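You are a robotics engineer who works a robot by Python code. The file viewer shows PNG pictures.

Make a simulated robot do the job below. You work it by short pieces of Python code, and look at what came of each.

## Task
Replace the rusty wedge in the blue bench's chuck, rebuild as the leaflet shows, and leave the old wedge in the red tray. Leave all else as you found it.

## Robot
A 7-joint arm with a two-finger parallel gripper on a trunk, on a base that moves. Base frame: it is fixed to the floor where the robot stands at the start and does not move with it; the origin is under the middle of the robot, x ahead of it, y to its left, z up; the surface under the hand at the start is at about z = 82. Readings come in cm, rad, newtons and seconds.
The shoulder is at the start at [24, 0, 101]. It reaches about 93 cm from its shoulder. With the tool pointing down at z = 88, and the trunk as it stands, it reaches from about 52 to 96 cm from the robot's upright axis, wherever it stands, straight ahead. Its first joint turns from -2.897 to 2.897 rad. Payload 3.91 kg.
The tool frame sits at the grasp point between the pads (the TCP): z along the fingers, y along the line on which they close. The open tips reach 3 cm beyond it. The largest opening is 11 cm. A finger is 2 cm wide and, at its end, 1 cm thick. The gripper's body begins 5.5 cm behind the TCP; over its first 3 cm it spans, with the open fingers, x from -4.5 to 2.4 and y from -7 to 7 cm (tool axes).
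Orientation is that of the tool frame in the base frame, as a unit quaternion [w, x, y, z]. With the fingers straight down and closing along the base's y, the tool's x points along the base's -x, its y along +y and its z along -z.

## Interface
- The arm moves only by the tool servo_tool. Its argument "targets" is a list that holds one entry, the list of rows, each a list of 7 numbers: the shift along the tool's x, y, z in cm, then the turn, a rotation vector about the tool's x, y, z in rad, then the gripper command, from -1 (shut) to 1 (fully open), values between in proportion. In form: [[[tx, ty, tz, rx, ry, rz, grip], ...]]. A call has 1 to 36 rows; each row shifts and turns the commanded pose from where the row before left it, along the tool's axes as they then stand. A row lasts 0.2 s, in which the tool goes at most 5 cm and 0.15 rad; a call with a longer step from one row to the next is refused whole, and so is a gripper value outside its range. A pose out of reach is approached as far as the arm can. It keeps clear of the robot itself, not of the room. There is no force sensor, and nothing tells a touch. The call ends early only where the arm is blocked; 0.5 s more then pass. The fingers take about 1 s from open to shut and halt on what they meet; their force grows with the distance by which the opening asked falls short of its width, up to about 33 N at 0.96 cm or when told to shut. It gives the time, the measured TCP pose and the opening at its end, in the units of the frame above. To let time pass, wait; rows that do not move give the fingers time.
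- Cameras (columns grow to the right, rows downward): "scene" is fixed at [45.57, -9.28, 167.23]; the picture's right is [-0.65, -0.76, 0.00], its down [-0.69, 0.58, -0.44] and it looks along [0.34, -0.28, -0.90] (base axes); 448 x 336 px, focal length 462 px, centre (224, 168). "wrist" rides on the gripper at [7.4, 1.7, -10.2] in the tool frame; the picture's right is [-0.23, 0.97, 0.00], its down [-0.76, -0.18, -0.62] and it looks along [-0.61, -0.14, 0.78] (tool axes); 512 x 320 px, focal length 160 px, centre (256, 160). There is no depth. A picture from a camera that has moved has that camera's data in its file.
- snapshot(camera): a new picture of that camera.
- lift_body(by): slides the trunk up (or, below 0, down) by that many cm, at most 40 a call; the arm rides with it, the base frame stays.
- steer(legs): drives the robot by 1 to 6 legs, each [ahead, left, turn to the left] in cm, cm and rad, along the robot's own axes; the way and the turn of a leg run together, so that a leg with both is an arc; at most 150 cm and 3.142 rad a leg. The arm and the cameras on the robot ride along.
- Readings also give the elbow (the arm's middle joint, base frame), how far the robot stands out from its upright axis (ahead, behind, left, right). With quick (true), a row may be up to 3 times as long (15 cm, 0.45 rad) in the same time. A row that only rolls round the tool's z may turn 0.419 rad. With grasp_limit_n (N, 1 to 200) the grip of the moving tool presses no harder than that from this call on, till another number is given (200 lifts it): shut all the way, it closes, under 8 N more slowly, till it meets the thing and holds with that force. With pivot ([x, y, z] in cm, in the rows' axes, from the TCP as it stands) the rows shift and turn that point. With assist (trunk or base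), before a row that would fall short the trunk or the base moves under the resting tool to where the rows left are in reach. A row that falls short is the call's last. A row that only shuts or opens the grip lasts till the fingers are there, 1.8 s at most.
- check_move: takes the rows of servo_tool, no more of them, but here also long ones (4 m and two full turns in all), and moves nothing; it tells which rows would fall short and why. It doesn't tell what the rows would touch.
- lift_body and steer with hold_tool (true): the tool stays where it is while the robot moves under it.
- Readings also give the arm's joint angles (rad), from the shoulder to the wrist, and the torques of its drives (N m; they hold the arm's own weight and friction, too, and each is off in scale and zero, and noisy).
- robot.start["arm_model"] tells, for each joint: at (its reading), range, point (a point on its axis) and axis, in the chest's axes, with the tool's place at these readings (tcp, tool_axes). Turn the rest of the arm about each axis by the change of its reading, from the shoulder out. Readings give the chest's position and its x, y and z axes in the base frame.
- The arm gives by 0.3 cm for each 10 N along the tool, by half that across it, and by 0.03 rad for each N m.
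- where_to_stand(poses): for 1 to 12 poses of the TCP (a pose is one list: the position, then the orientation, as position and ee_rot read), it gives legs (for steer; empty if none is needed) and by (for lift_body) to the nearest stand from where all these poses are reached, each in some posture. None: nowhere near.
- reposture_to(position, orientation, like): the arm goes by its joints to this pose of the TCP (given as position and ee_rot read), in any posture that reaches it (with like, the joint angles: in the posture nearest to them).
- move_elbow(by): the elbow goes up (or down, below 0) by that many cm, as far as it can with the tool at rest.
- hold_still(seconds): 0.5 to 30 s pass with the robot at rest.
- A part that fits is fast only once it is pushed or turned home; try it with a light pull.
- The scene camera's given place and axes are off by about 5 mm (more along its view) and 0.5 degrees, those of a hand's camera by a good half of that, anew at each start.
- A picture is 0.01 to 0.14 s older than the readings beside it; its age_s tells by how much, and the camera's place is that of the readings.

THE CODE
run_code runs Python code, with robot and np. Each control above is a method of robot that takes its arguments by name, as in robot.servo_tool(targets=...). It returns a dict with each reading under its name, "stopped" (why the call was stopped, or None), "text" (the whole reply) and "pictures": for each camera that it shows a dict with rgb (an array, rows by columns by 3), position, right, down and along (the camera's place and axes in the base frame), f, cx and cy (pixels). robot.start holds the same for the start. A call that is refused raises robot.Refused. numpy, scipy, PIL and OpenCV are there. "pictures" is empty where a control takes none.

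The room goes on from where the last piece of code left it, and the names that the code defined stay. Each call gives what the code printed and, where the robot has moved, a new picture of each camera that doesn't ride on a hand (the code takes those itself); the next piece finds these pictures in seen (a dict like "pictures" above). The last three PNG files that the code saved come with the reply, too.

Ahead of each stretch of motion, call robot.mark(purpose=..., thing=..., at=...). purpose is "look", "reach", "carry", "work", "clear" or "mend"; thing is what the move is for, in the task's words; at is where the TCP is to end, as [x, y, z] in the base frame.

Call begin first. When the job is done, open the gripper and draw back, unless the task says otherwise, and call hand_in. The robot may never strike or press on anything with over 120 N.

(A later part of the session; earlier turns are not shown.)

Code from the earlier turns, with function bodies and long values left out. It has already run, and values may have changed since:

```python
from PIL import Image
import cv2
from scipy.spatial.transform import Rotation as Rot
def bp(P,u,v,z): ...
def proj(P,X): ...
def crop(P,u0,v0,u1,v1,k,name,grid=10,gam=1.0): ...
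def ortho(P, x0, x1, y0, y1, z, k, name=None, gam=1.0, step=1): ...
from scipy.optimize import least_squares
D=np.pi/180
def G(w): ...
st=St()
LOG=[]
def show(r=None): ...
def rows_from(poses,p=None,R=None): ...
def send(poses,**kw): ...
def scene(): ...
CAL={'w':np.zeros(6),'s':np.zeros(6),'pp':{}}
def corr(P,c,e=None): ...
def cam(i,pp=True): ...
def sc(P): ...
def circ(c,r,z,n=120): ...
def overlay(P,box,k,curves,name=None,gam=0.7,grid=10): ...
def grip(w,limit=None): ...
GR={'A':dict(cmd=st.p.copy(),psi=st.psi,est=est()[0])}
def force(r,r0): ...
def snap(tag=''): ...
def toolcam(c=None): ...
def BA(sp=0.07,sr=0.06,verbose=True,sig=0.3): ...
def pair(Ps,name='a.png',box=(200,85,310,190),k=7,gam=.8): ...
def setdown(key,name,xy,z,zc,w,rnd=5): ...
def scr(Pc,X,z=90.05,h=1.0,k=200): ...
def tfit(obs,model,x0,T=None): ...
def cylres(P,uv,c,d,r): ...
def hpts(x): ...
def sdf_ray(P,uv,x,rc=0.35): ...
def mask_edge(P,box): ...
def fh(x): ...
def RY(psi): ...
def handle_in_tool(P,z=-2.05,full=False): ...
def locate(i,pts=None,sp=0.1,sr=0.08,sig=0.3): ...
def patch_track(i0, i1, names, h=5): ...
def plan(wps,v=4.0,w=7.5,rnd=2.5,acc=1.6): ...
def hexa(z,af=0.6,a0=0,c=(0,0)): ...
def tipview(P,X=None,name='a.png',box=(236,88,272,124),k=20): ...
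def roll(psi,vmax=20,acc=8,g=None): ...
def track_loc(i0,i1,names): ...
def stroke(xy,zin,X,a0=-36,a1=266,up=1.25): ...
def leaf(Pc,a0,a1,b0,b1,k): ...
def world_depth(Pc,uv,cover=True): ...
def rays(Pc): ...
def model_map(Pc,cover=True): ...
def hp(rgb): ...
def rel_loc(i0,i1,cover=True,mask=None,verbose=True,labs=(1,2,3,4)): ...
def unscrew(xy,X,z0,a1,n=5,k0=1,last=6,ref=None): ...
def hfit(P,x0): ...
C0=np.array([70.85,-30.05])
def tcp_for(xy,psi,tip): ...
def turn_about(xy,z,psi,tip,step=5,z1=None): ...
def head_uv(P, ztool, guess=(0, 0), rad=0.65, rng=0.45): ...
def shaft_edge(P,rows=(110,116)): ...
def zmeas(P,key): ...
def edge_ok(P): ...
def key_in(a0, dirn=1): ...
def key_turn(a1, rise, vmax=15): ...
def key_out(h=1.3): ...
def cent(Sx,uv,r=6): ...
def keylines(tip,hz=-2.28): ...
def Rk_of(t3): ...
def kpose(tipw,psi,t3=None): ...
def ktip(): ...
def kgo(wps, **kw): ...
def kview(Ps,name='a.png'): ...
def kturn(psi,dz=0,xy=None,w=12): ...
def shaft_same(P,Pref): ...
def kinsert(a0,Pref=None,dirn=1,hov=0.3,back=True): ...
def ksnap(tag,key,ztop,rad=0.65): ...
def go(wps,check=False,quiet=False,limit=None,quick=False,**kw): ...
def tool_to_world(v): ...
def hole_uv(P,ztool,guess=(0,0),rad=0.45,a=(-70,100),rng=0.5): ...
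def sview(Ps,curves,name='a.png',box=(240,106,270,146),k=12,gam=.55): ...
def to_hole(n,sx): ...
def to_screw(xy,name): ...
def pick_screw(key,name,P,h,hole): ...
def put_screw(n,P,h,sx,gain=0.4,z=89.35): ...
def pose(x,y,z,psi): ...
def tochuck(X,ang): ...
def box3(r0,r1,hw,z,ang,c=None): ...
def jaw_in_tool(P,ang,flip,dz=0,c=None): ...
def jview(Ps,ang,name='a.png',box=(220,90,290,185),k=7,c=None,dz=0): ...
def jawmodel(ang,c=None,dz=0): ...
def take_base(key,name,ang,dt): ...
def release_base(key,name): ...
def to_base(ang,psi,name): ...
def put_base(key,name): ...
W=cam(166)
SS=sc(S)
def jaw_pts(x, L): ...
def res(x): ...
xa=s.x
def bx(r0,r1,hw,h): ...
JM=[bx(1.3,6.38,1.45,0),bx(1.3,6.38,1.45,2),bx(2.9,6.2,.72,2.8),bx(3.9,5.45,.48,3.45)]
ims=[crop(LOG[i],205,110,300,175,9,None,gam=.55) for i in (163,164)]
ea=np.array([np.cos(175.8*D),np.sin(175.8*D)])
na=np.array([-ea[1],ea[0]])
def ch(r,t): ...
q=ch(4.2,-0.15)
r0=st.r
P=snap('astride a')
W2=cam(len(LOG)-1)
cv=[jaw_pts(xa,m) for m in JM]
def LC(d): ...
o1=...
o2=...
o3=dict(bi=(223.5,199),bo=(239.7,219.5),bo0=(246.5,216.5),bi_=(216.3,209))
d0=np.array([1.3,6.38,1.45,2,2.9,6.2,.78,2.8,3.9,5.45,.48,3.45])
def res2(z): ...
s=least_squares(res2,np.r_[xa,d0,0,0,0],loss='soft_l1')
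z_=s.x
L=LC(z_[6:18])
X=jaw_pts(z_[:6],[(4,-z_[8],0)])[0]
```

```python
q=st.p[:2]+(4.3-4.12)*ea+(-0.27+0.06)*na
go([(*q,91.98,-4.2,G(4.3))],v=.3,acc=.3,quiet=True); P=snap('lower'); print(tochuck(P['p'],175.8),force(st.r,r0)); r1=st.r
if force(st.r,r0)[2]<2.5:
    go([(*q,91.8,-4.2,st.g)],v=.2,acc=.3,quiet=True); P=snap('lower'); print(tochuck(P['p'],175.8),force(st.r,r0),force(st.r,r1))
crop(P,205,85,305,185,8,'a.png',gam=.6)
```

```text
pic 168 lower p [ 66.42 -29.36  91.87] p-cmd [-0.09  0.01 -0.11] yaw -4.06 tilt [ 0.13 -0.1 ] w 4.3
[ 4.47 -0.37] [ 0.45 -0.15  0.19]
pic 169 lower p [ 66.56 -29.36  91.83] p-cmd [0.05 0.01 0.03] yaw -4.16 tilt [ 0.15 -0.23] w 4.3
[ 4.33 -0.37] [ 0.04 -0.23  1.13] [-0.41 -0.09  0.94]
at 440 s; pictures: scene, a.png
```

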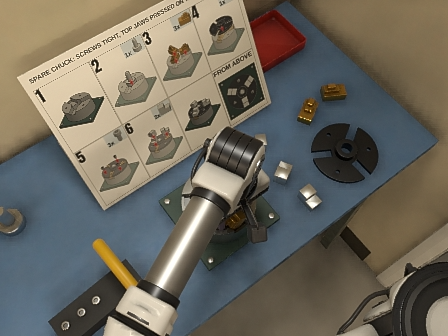

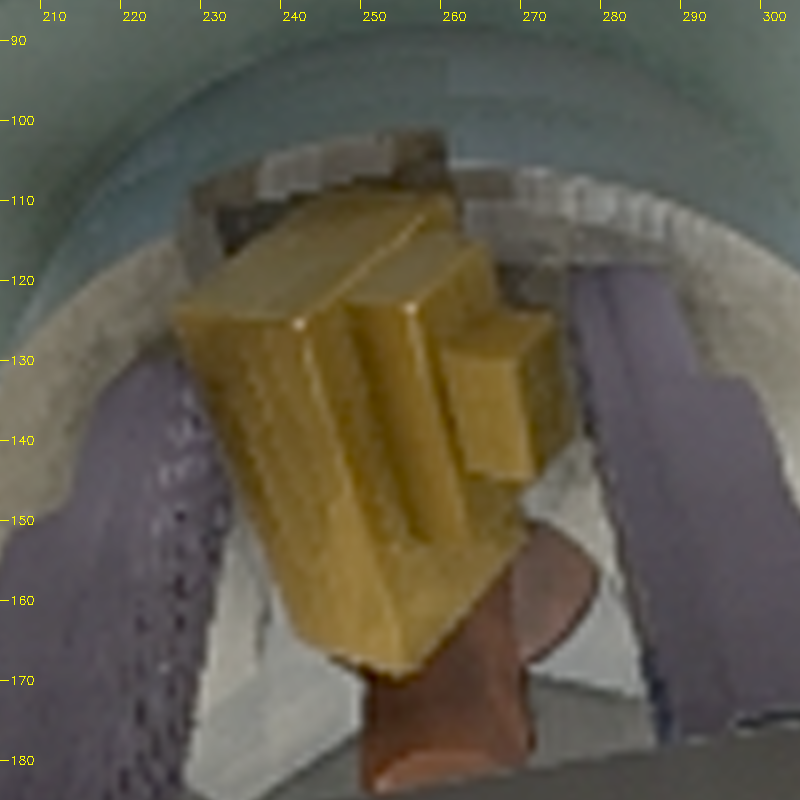

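```python
q=st.p[:2]+0.05*na
go([(*q,91.63,-4.2,st.g)],v=.2,acc=.3,quiet=True); P=snap('lower'); F=force(st.r,r0); print(tochuck(P['p'],175.8),F)
if F[2]<2.5:
    go([(*q,91.48,-4.2,st.g)],v=.2,acc=.3,quiet=True); P=snap('lower'); F=force(st.r,r0); print(tochuck(P['p'],175.8),F)
grip(None,limit=20); P2=snap('a pinched'); print(force(st.r,r0))
pair([P,P2],box=(205,85,305,185),k=8,gam=.6)
```

```text
pic 170 lower p [ 66.52 -29.41  91.81] p-cmd [0.01 0.01 0.18] yaw -4.16 tilt [ 0.16 -0.05] w 4.3
[ 4.37 -0.32] [-0.35 -0.15  5.28]
pic 171 a pinched p [ 66.49 -29.47  91.7 ] p-cmd [-0.02 -0.05  0.07] yaw -4.18 tilt [0.12 0.04] w 4.04
[0.32 0.58 3.35]
at 442 s; pictures: scene, a.png
```

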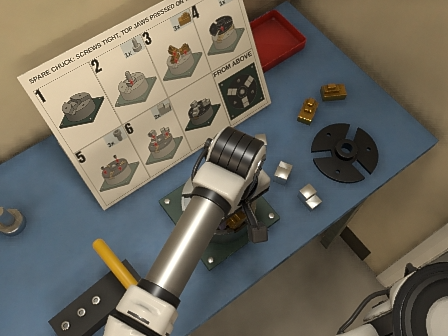

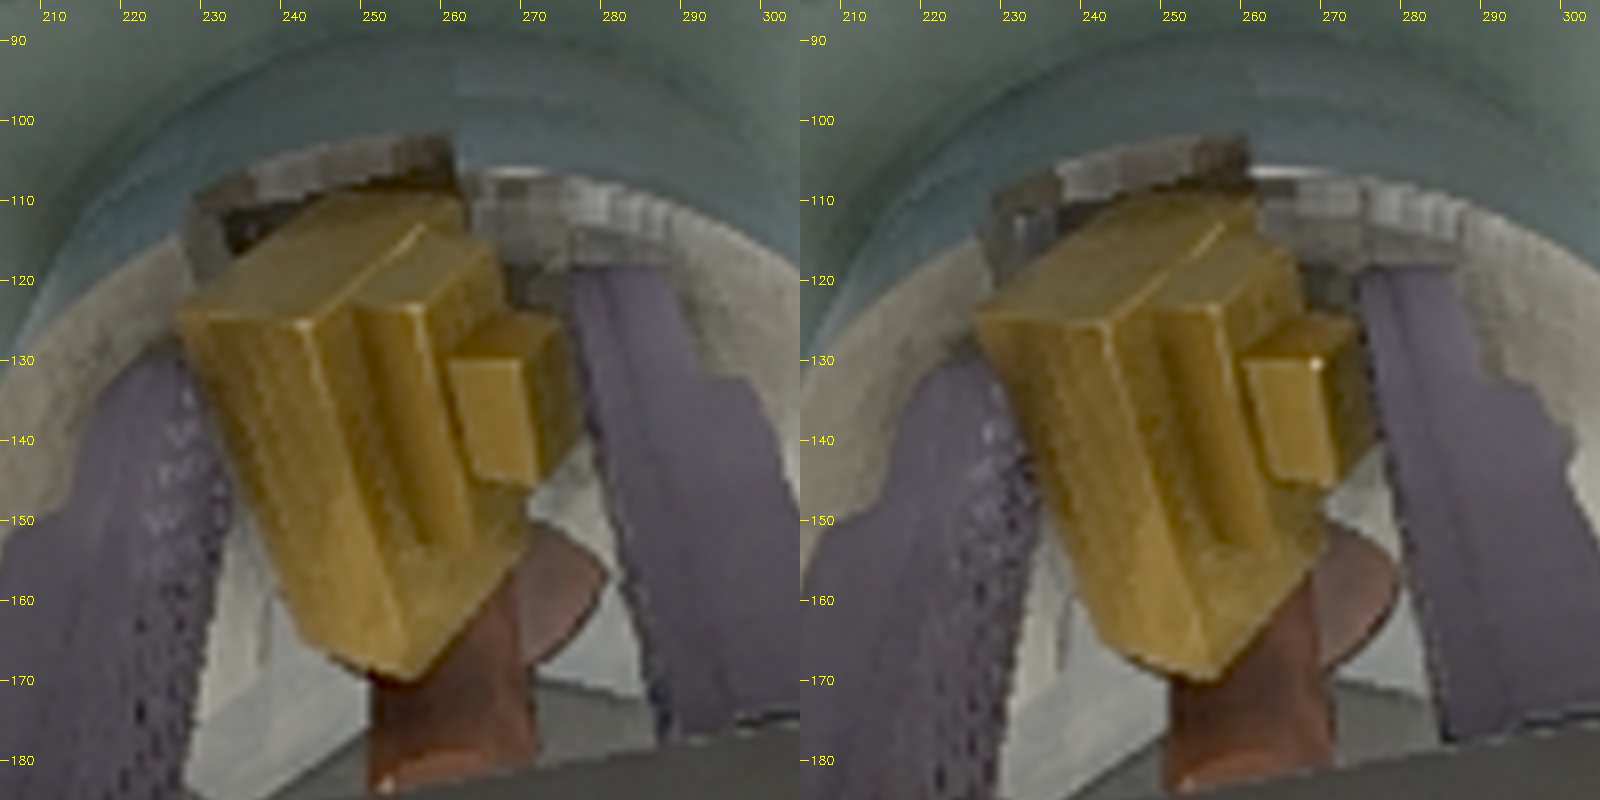

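```python
p_pinch=st.p.copy(); est_pinch=LOG[171]['p'].copy()
q=st.p[:2]+0.1*ea+0.08*na
robot.mark(purpose='mend',thing='near base jaw',at=[*q,94.1])
go([(*q,92.4,-4.2,-1),(*q,94.1,-4.2,-1)],v=.35,acc=.2,quiet=True); P=snap('a lifted tilted'); print(force(st.r,r0))
pair([LOG[171],P],box=(205,85,305,185),k=8,gam=.6)
```

```text
pic 172 a lifted tilted p [ 66.46 -29.56  94.03] p-cmd [ 0.06 -0.06 -0.07] yaw -4.21 tilt [0.04 0.18] w 4.04
[ 0.19 -0.46 -2.09]
at 444 s; pictures: scene, a.png
```

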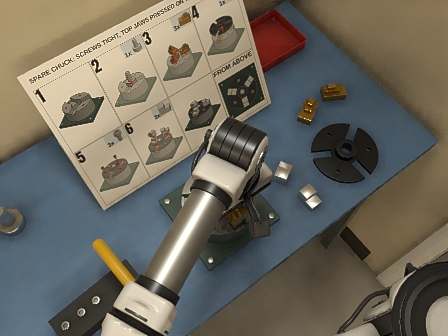

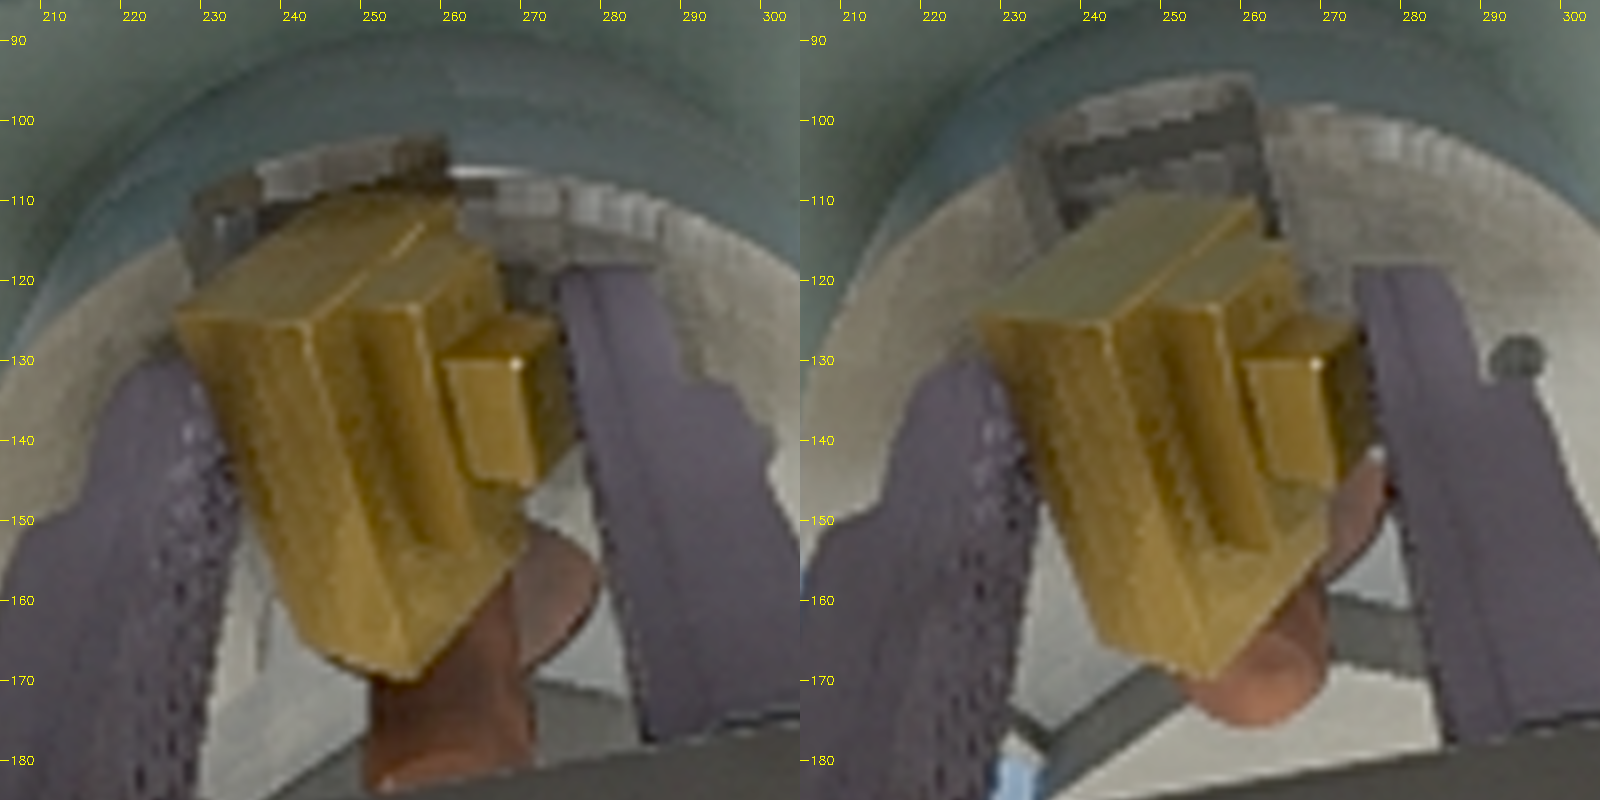

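```python
QT=np.array([0,0,2.45])
def tpose(Q,dl,psi=-4.2):
    R=Rot.from_rotvec(-np.r_[ea,0]*dl*D)*RY(psi); return np.array(Q)-R.apply(QT),R
Q0=st.p+st.R.apply(QT)
Qf=np.r_[np.array([75.5,-51.8])+(2.86-3.4+0.1)*na,84.55]
wps=[(*(Q0[:2]+4.5*na+0.1*ea),Q0[2]+0.6,-4.2,-1,1.0),(70.5,-42.5,Q0[2]+0.4,-4.2,-1,1.6),(*Qf[:2],88.6,-4.2,-1,1.6),(*Qf[:2],Qf[2]+0.8,-4.2,-1,1.0),(*Qf,-4.2,-1,0.3)]
sp=st.p.copy(); st.p=Q0.copy(); out=plan(wps,rnd=[2,4,2,.4],acc=.3); st.p=sp
n=len(out); u=np.clip(np.arange(1,n+1)/(n-6),0,1); u=u*u*(3-2*u)
poses=[(*tpose(o[:3],27*uu),-1.0) for o,uu in zip(out,u)]
print(n); c=robot.check_move(targets=[rows_from(poses[:36])]); print(c['text'])
```

```text
27
every row is in reach
at 444 s; pictures: scene
```

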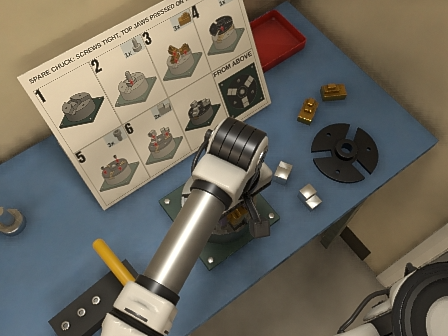

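```python
robot.mark(purpose='carry',thing='near base jaw',at=[*poses[-1][0]])
send(poses); show(); r1=st.r
P=snap('a over bench'); print(P['p']+P['Rc'].apply(QT),Qf)
Image.fromarray(np.hstack([crop(LOG[172],205,85,305,185,7,None,gam=.6),crop(P,205,85,305,185,7,None,gam=.6)])).save('a.png')
Image.fromarray(cv2.resize(P['rgb'],None,fx=2,fy=2,interpolation=cv2.INTER_CUBIC)).save('b.png')
```

```text
t 449.6 pos [ 75.5  -52.51  86.69] d [ 0.05 -0.03 -0.04] yaw -4.12 tilt [ 1.82 25.71] w 4.04 stop None
   q [-0.19  1.75  1.84  1.79  1.49  1.74  1.65] tau [ 0.29 16.26 -8.87 -1.07  0.06  0.85  0.05] elb [70.95, -27.37, 115.43] chest [25.35, -30.62, 110.06]
pic 173 a over bench p [ 75.51 -52.46  86.74] p-cmd [0.06 0.02 0.01] yaw -4.10 tilt [ 1.85 25.7 ] w 4.04
[ 75.59 -51.36  84.55] [ 75.53 -51.36  84.55]
at 450 s; pictures: scene, a.png, b.png
```

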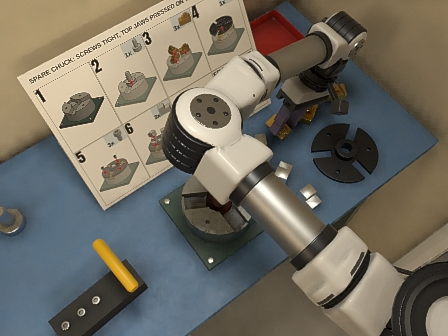

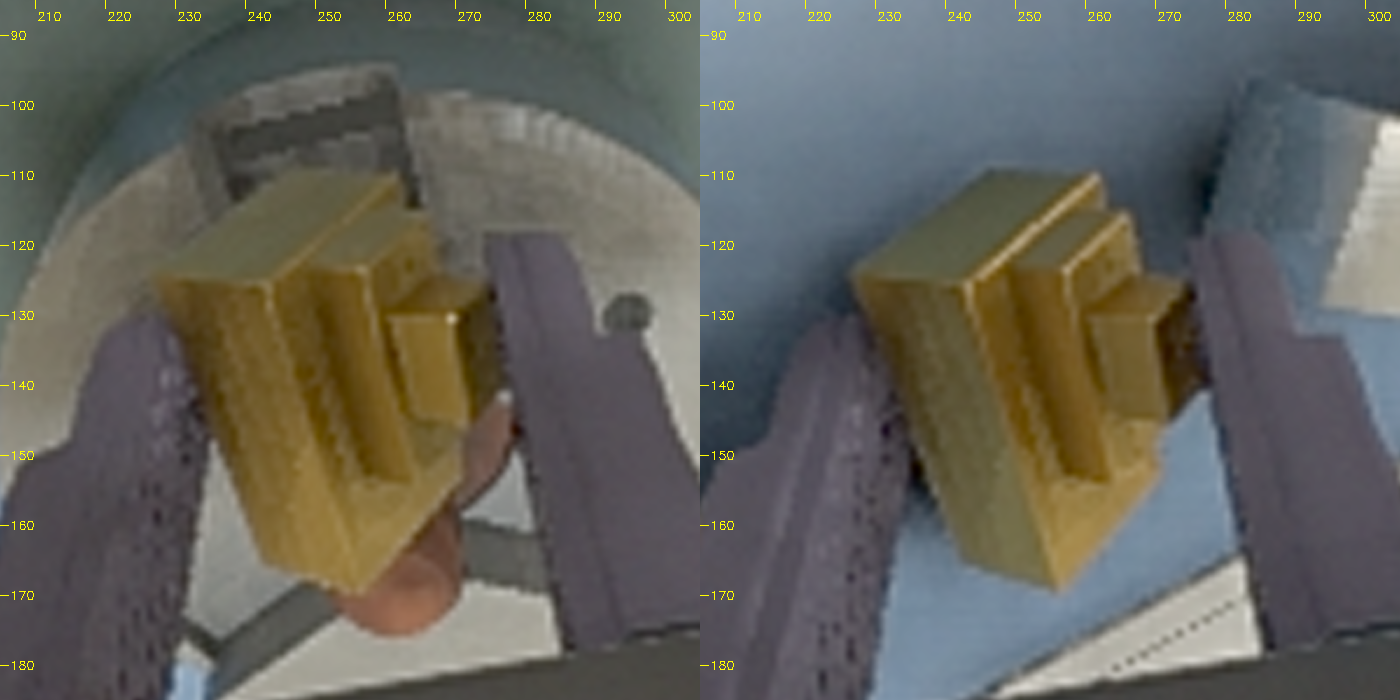

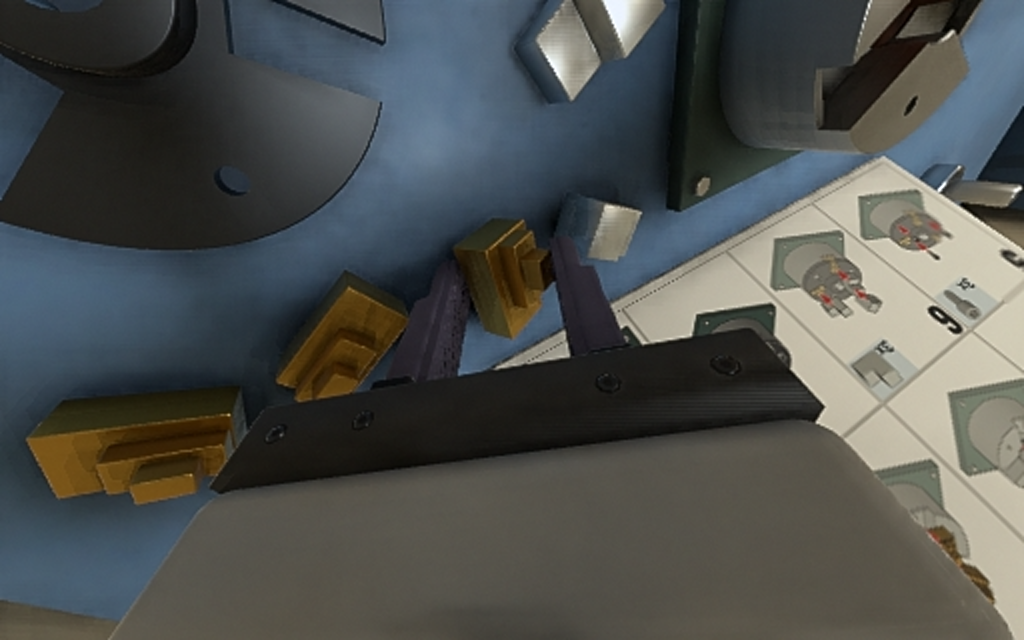

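```python
Qd=Qf.copy(); Qd[2]=84.3
send([(*tpose(Qf+(Qd-Qf)*u,27),-1.0) for u in (.6,1)]); P=snap('a touch'); print(force(st.r,r1),P['p']+P['Rc'].apply(QT))
robot.mark(purpose='clear',thing='near base jaw',at=[*(st.p+st.R.apply([0,0,-3]))])
p0=st.p.copy(); R_=st.R
send([(p0+[0,0,.03],R_,G(4.3)),(p0+[0,0,.08],R_,G(4.7)),(p0+[0,0,.15],R_,G(5.1)),(p0+[0,0,.22],R_,G(5.4))]+[(p0+[0,0,.25]+R_.apply([0,0,-d]),R_,G(5.4)) for d in (0.05,0.2,0.6,1.3,2.2,3.0)],grasp_limit_n=200)
P=snap('a released tilted'); show()
crop(P,150,70,330,215,6,'a.png',gam=.6)
```

```text
pic 174 a touch p [ 75.56 -52.46  86.67] p-cmd [0.12 0.01 0.19] yaw -4.16 tilt [ 1.89 25.71] w 4.04
[0.37 0.49 2.84] [ 75.65 -51.37  84.48]
pic 175 a released tilted p [ 75.46 -53.73  89.49] p-cmd [0.11 0.11 0.09] yaw -4.17 tilt [ 1.89 25.92] w 5.42
t 452.8 pos [ 75.42 -53.78  89.49] d [0.07 0.06 0.09] yaw -4.11 tilt [ 1.82 25.91] w 5.42 stop None
   q [-0.16  1.8   1.83  1.77  1.43  1.75  1.66] tau [-0.22 16.12 -8.17 -0.9   0.    0.55 -0.01] elb [70.45, -28.22, 117.64] chest [25.34, -30.61, 110.08]
at 453 s; pictures: scene, a.png
```

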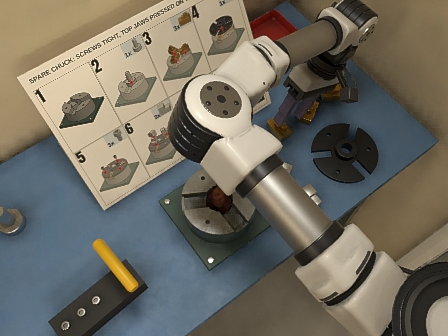

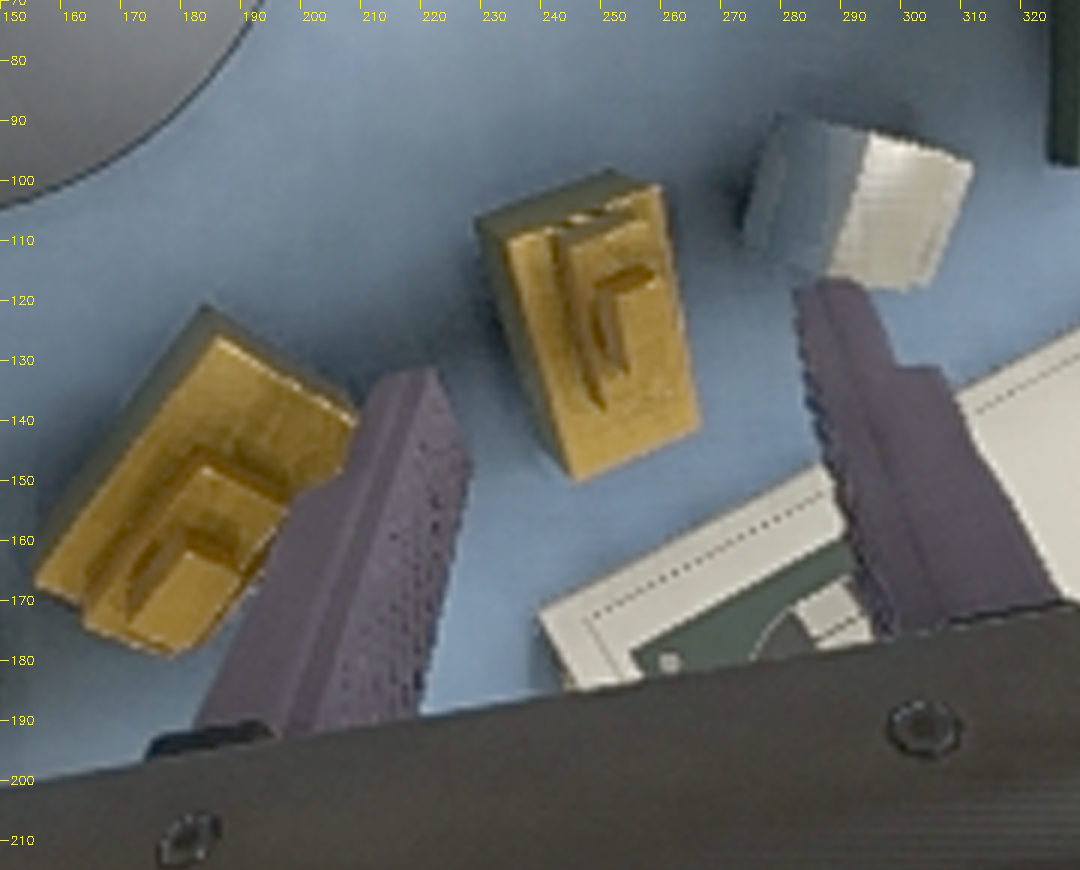

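```python
S=scene(); uv=proj(sc(S),[*C0,88.6]); crop(S,int(uv[0])-50,int(uv[1])-45,int(uv[0])+50,int(uv[1])+45,8,'c.png',gam=.7)
robot.mark(purpose='reach',thing='rusty wedge',at=[*C0,92.0])
go([(75.0,-53.0,97.5,-4.2,G(4.0)),(*C0,97.5,-4.2,G(3.8)),(*C0,94.0,-4.2,G(3.6),1.5),(*C0,92.1,-4.2,G(3.2),.6)],rnd=[6,2.5,.5],v=3,acc=1.0)
P=snap('at rusty wedge'); r0=st.r
overlay(cam(len(LOG)-1),(200,90,310,190),8,[circ(C0,1.1,91.1),circ(C0,2.35,86.6)],'a.png',gam=.6)
```

```text
t 457.1 pos [ 70.82 -30.11  91.95] d [-0.03 -0.06 -0.15] yaw -4.24 tilt [ 0.11 -0.23] w 3.68 stop None
   q [-1.18  1.7   1.55  2.31  1.46  1.49  2.09] tau [-0.88 11.49 -7.36 -0.5   0.06 -0.06  0.07] elb [52.36, 1.09, 114.73] chest [25.34, -30.61, 110.06]
pic 176 at rusty wedge p [ 70.81 -30.08  92.  ] p-cmd [-0.04 -0.03 -0.1 ] yaw -4.33 tilt [ 0.06 -0.21] w 3.68
at 457 s; pictures: scene, c.png, a.png
```

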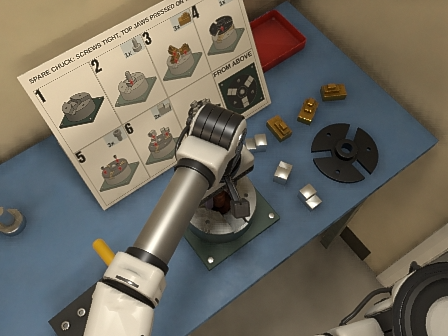

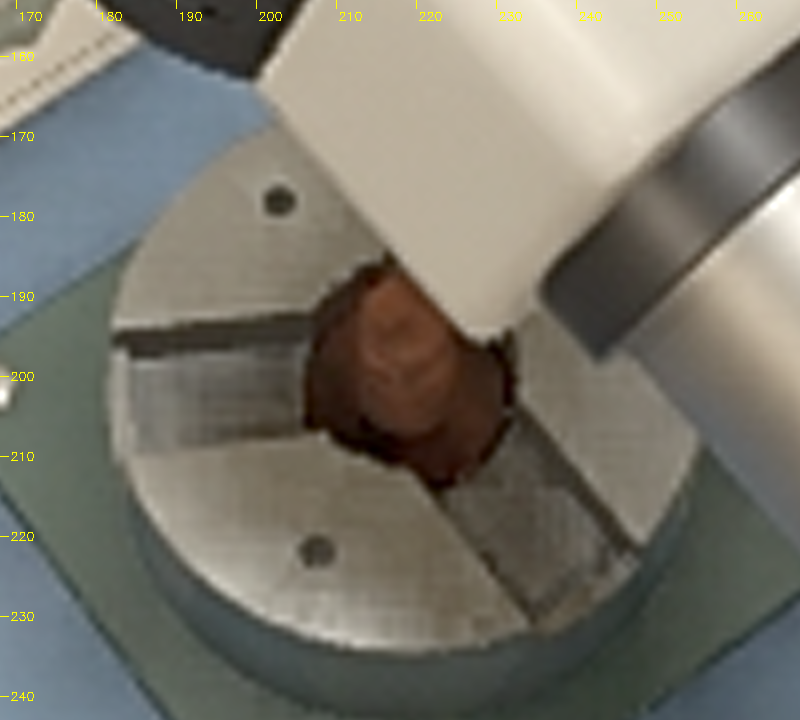

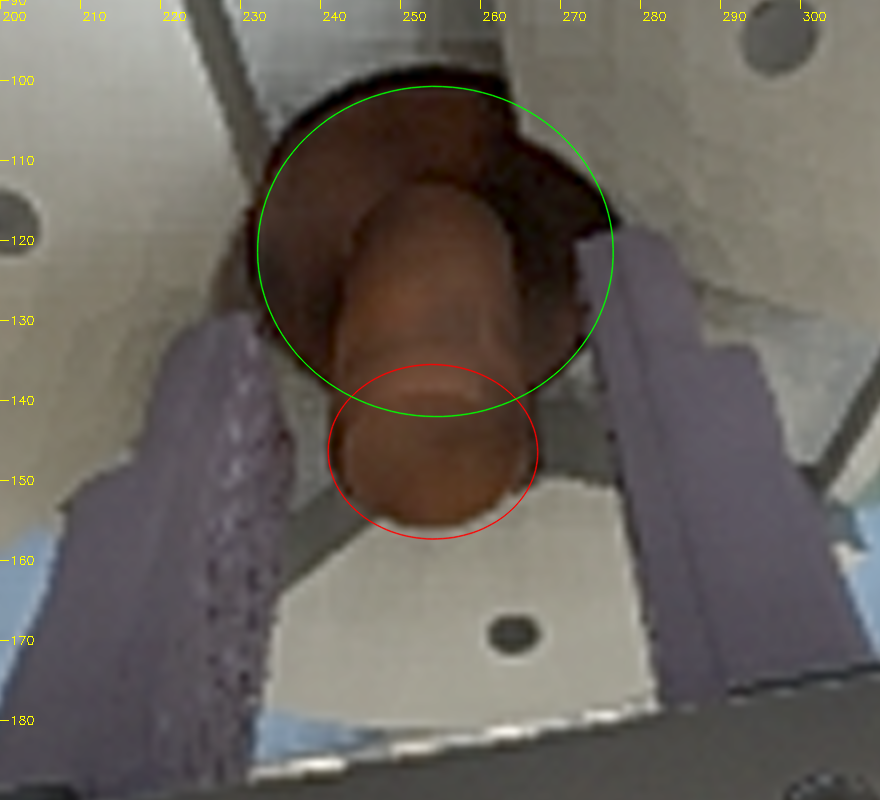

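```python
grip(None); P1=snap('rusty gripped'); print(force(st.r,r0)); GR['w']=dict(cmd=st.p.copy(),psi=st.psi,est=P1['p'],pic=len(LOG)-1)
robot.mark(purpose='carry',thing='rusty wedge',at=[93,-66,89.7])
go([(*C0,93.0,-4.2,-1,.5),(*C0,96.3,-4.2,-1,1.0)],acc=.4,rnd=.3,quiet=True); P2=snap('rusty lifted'); print(force(st.r,r0)); GR['w']['up']=len(LOG)-1
pair([P1,P2],box=(200,75,310,185),k=7,gam=.55)
S=seen['scene'] if False else scene()
o=ortho(sc(S),84,104,-78,-50,84.7,30,'b.png',step=2)
go([(*C0,98.5,-4.2,-1),(77,-63,98,-4.2,-1),(94,-66,95,-4.2,-1),(94,-66,89.5,-4.2,-1)],check=True)
```

```text
pic 177 rusty gripped p [ 70.8  -30.09  92.01] p-cmd [-0.05 -0.04 -0.09] yaw -4.34 tilt [ 0.1  -0.13] w 2.15
[ 0.48 -0.39 -0.43]
pic 178 rusty lifted p [ 70.94 -30.09  96.33] p-cmd [ 0.09 -0.04  0.03] yaw -4.35 tilt [ 0.1  -0.31] w 2.15
[ 0.79 -0.32 -8.35]
18 every row is in reach
at 460 s; pictures: scene, a.png, b.png
```

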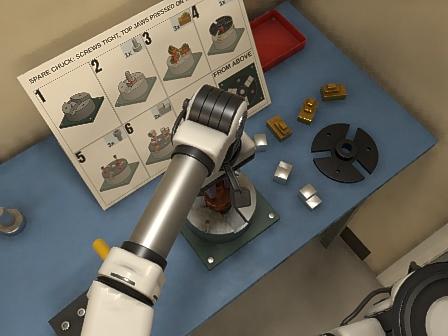

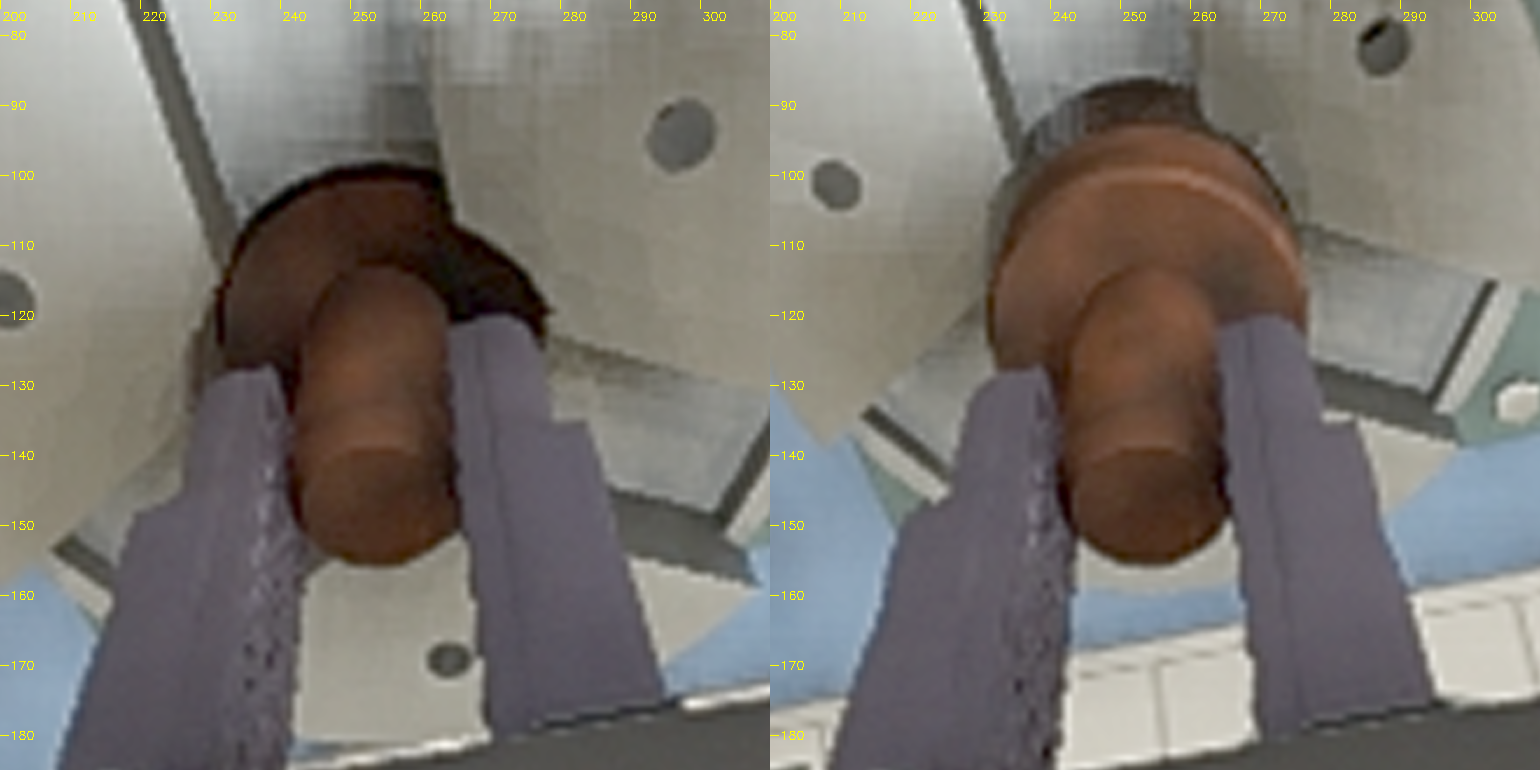

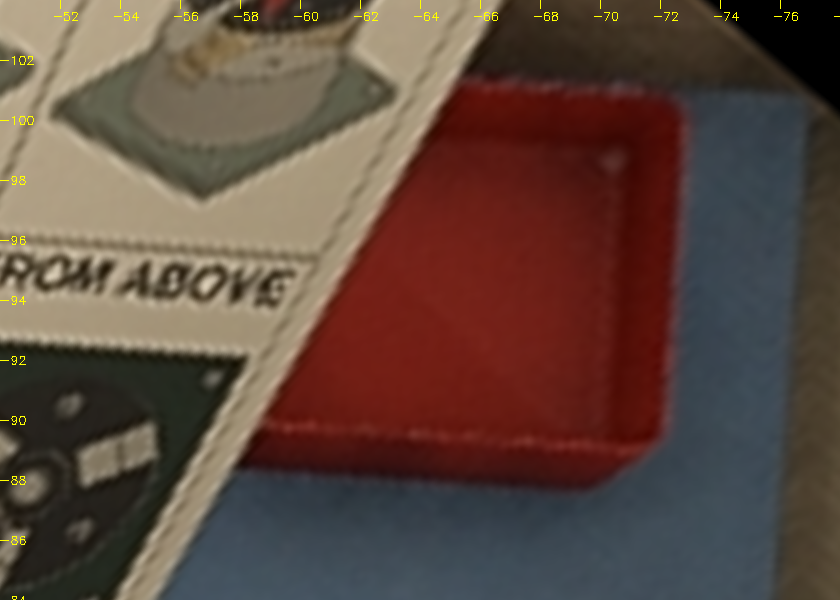

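```python
T=(94.2,-66.4)
go([(*C0,98.6,-4.2,-1,1.5),(76,-65,98,-4.2,-1),(*T,96,-4.2,-1),(*T,91.2,-4.2,-1,1.5),(*T,90.4,-4.2,-1,.4)],rnd=[1.2,9,3,.4],v=3.2,acc=.8); r1=st.r
P=snap('rusty over tray')
Image.fromarray(cv2.resize(P['rgb'],None,fx=2,fy=2,interpolation=cv2.INTER_CUBIC)).save('b.png')
```

```text
t 465.2 pos [ 94.19 -66.39  90.46] d [-0.01  0.01  0.06] yaw -4.24 tilt [ 0.11 -0.23] w 2.15 stop None
   q [0.14 1.64 1.7  0.81 1.43 1.52 2.27] tau [-0.12 24.21 -7.5  -0.48 -0.01 -0.03  0.06] elb [70.44, -38.96, 112.24] chest [25.37, -30.63, 110.05]
pic 179 rusty over tray p [ 94.27 -66.4   90.47] p-cmd [ 0.07 -0.    0.07] yaw -4.35 tilt [ 0.12 -0.07] w 2.15
at 465 s; pictures: scene, b.png
```

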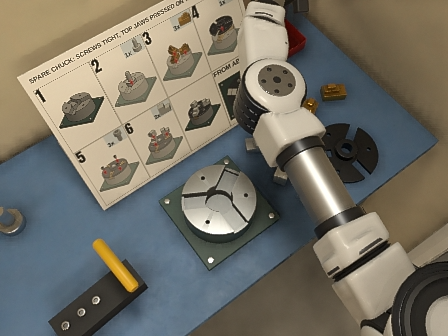

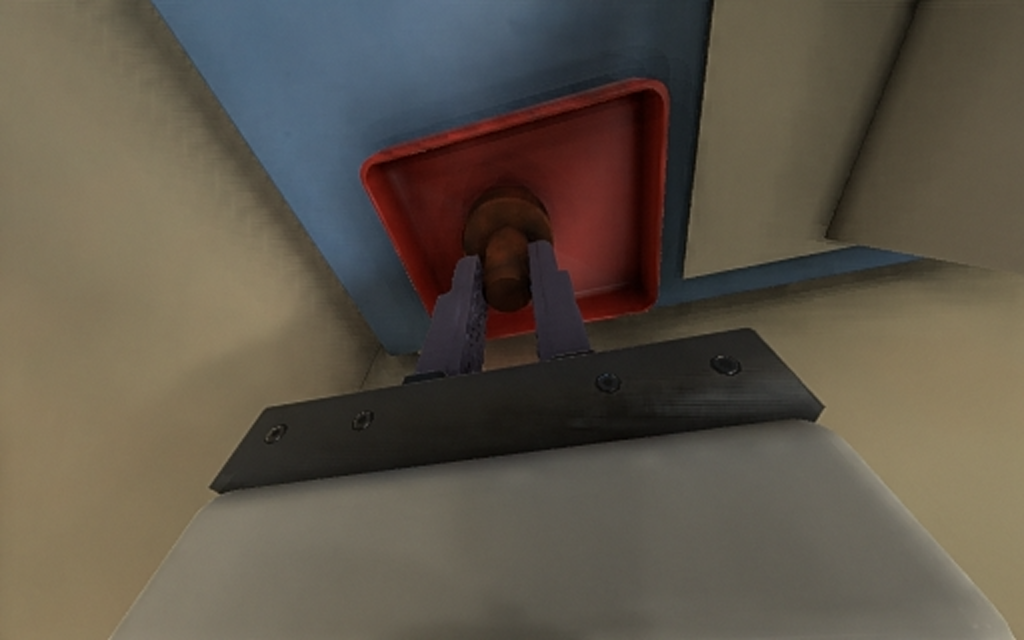

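```python
z=90.4
for z in (89.85,89.6,89.35,89.1):
    go([(*T,z,-4.2,-1)],v=.3,acc=.3,quiet=True); F=force(st.r,r1); print(z,st.r['position'],F)
    if F[2]>3: break
P=snap('rusty down')
robot.mark(purpose='clear',thing='rusty wedge',at=[*T,97])
grip(3.6); P2=snap('rusty released'); print(force(st.r,r1))
pair([P,P2],box=(200,75,310,185),k=7,gam=.55)
# new wedge from the scene camera
S=scene(); uv=proj(sc(S),[94.7,2.1,85]); print(uv)
overlay(sc(S),(0,190,50,250),14,[circ((94.7,2.1),1.1,88.3),circ((94.7,2.1),2.35,83.9),circ((94.7,2.1),2.35,81.9)],'b.png')
NW=(94.7,2.1)
go([(*T,95.5,-4.2,G(3.6)),(76,-64,101,-4.2,G(3.6)),(74,-14,104,-4.2,G(3.8)),(84,1,102,-4.2,G(4)),(*NW,96,-4.2,G(4)),(*NW,89,-4.2,G(4))],check=True)
```

```text
89.85 [94.4, -66.55, 89.91] [-0.27  0.53  1.44]
89.6 [94.41, -66.54, 89.91] [-1.09  0.55  6.27]
pic 180 rusty down p [ 94.4  -66.5   89.99] p-cmd [ 0.2  -0.1   0.39] yaw -4.37 tilt [ 0.21 -0.19] w 2.15
pic 181 rusty released p [ 94.35 -66.48  89.75] p-cmd [ 0.15 -0.08  0.15] yaw -4.33 tilt [ 0.28 -0.22] w 3.53
[ 0.61 -0.28  3.54]
[  5.33 218.8 ]
33 would fall short: row 26, 27, 28, 29, 30 (row 26: joint 7 at its end (1 is at the shoulder); short by 0.9 cm and 0.0 rad; another posture of the arm reaches the last pose; with assist the robot looks for a place from which the rows are in reach)
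at 467 s; pictures: scene, a.png, b.png
```

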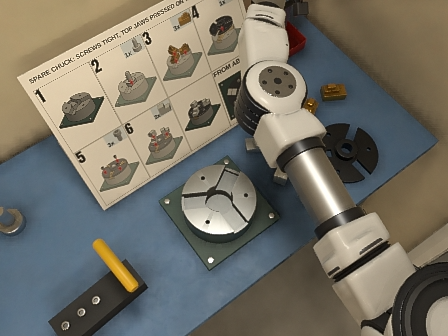

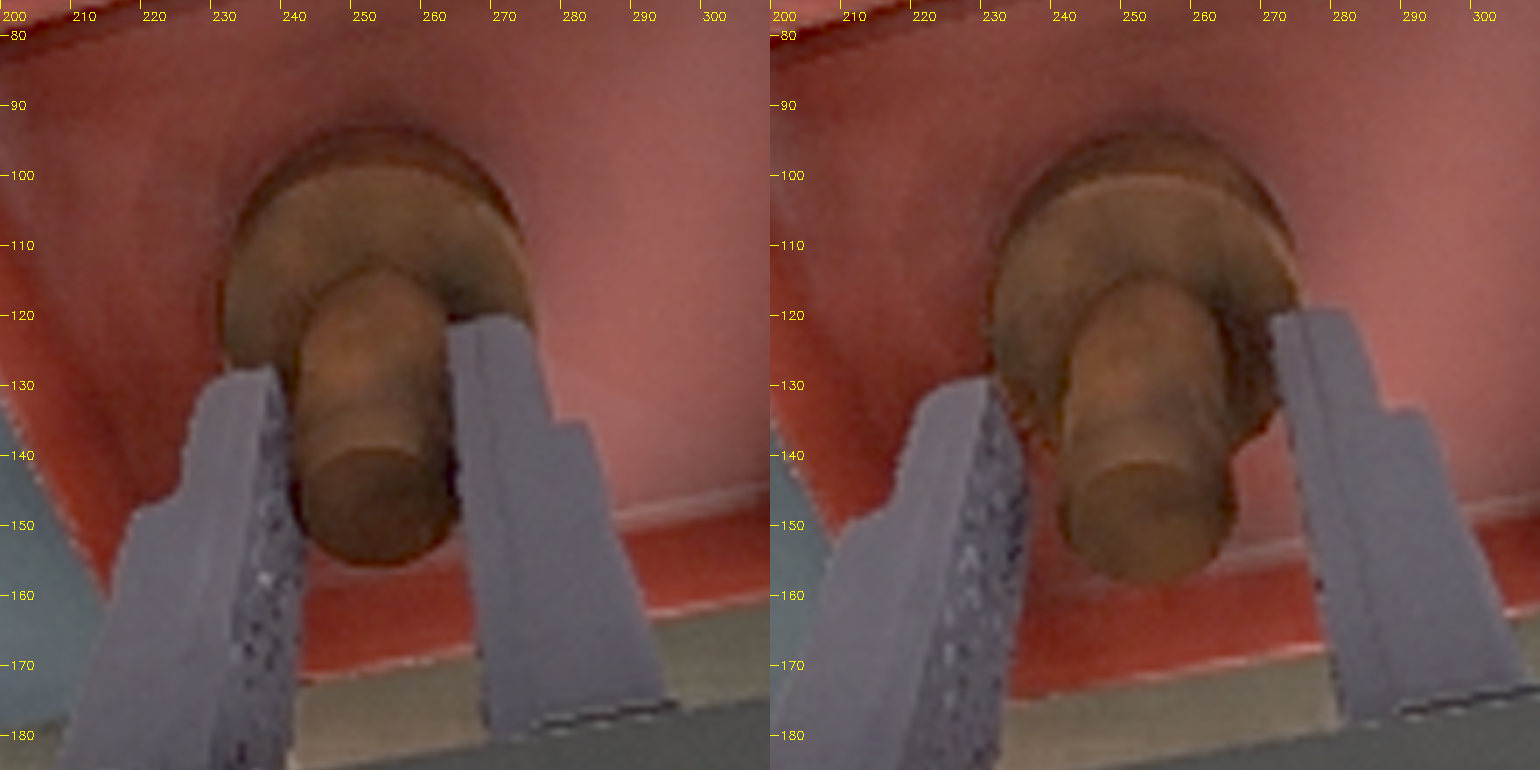

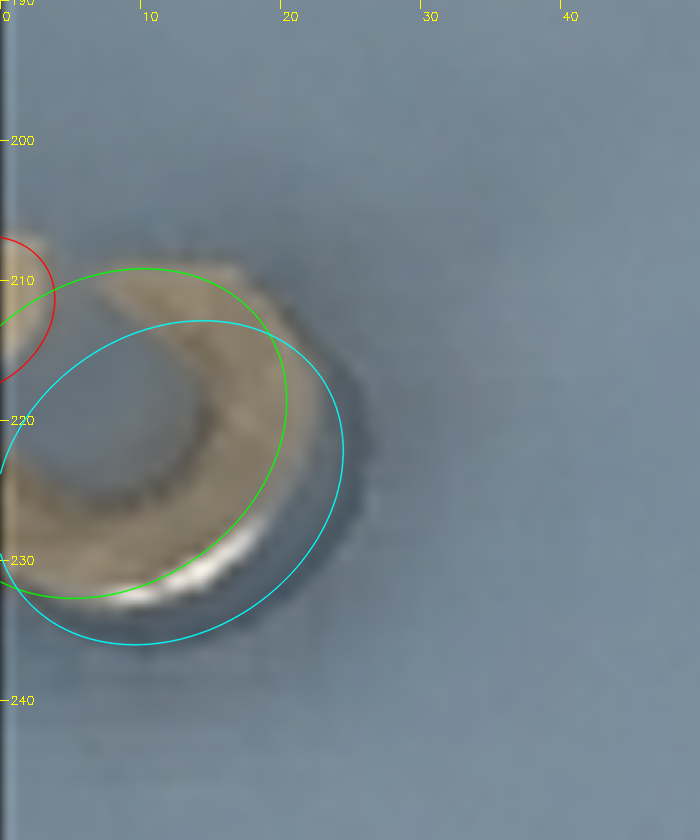

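```python
NW=(94.5,1.85)
wps=[(*T,96,-4.2,G(3.6),2),(79.5,-66,98,-4.2,G(3.6)),(81,1,98,16,G(4.2)),(*NW,96,20,G(4.2)),(*NW,92.6,20,G(4.2),1.5)]
go(wps,rnd=[2.5,8,8,2],check=True)
robot.mark(purpose='reach',thing='new wedge',at=[*NW,89.4])
go(wps,rnd=[2.5,8,8,2],acc=1.2)
P=snap('above new wedge')
overlay(cam(len(LOG)-1),(200,65,310,175),8,[circ(NW,1.1,88.4),circ(NW,2.35,83.95),circ(NW,2.35,81.9)],'a.png',gam=.6)
Image.fromarray(cv2.resize(P['rgb'],None,fx=2,fy=2,interpolation=cv2.INTER_CUBIC)).save('b.png')
```

```text
30 every row is in reach
t 473.9 pos [94.48  1.74 92.31] d [-0.02 -0.11 -0.29] yaw 20.04 tilt [ 0.02 -0.11] w 4.18 stop None
   q [-0.96  1.64  1.62  0.93  1.48  1.57  2.83] tau [-0.53 20.65 -6.66 -0.54  0.03 -0.04  0.  ] elb [58.66, -3.17, 112.43] chest [25.31, -30.5, 110.19]
pic 182 above new wedge p [94.5   1.8  92.34] p-cmd [-0.   -0.05 -0.26] yaw 19.96 tilt [ 0.02 -0.02] w 4.18
at 474 s; pictures: scene, a.png, b.png
```

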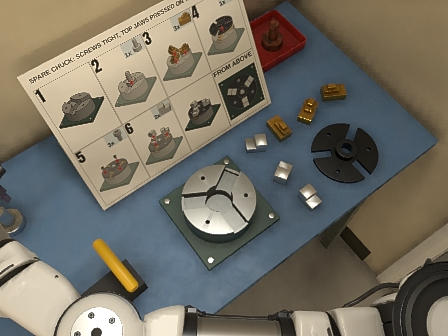

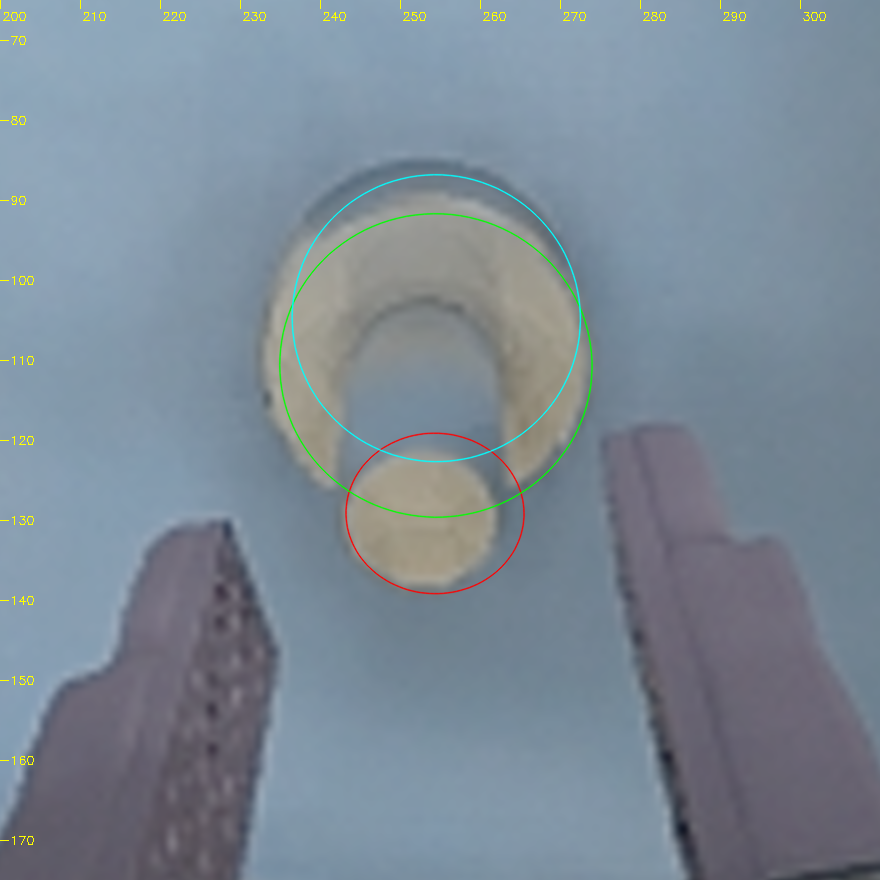

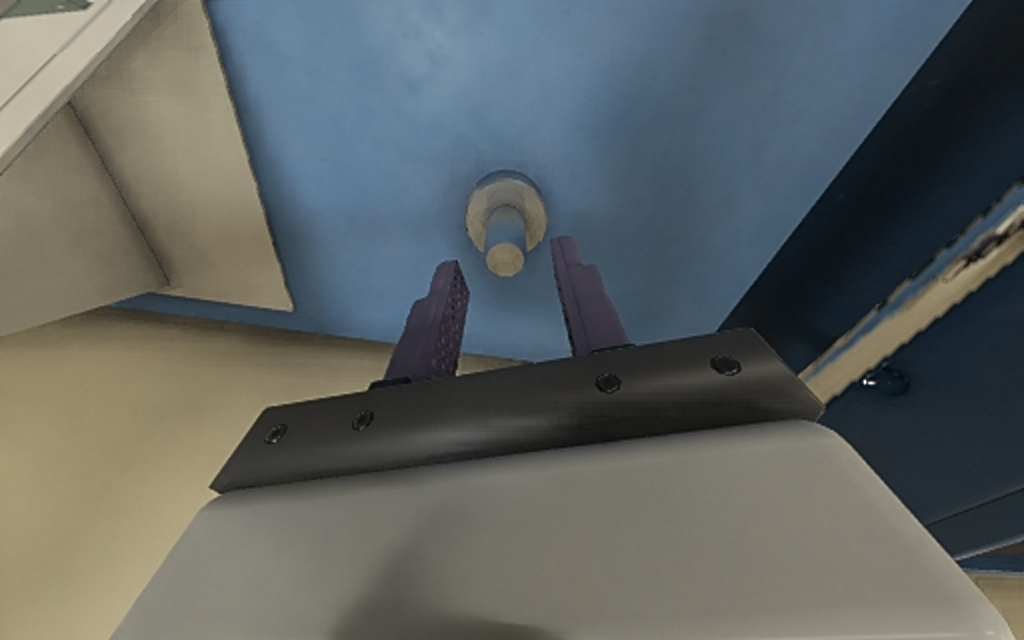

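```python
W=cam(len(LOG)-1); c1=bp(W,252.8,129.7,88.55); c2=bp(W,253.0,109.5,83.95); print(c1,c2)
NW=(c1[:2]+c2[:2])/2
go([(*NW,91,20,G(3.6),1.0),(*NW,89.6,20,G(3.2),.6)],rnd=.4,acc=.6,quiet=True); r0=st.r
P1=snap('at new wedge'); grip(None); P2=snap('new gripped'); print(force(st.r,r0))
pair([LOG[177],P1,P2],box=(215,85,295,175),k=6,gam=.6)
```

```text
[94.45  1.7  88.55] [94.21  1.64 83.95]
pic 183 at new wedge p [94.27  1.68 89.39] p-cmd [-0.06  0.02 -0.21] yaw 20.04 tilt [-0.04  0.02] w 3.69
pic 184 new gripped p [94.28  1.67 89.39] p-cmd [-0.05  0.01 -0.21] yaw 20.04 tilt [-0.04  0.02] w 2.21
[ 0.06 -0.07  0.39]
at 477 s; pictures: scene, a.png
```

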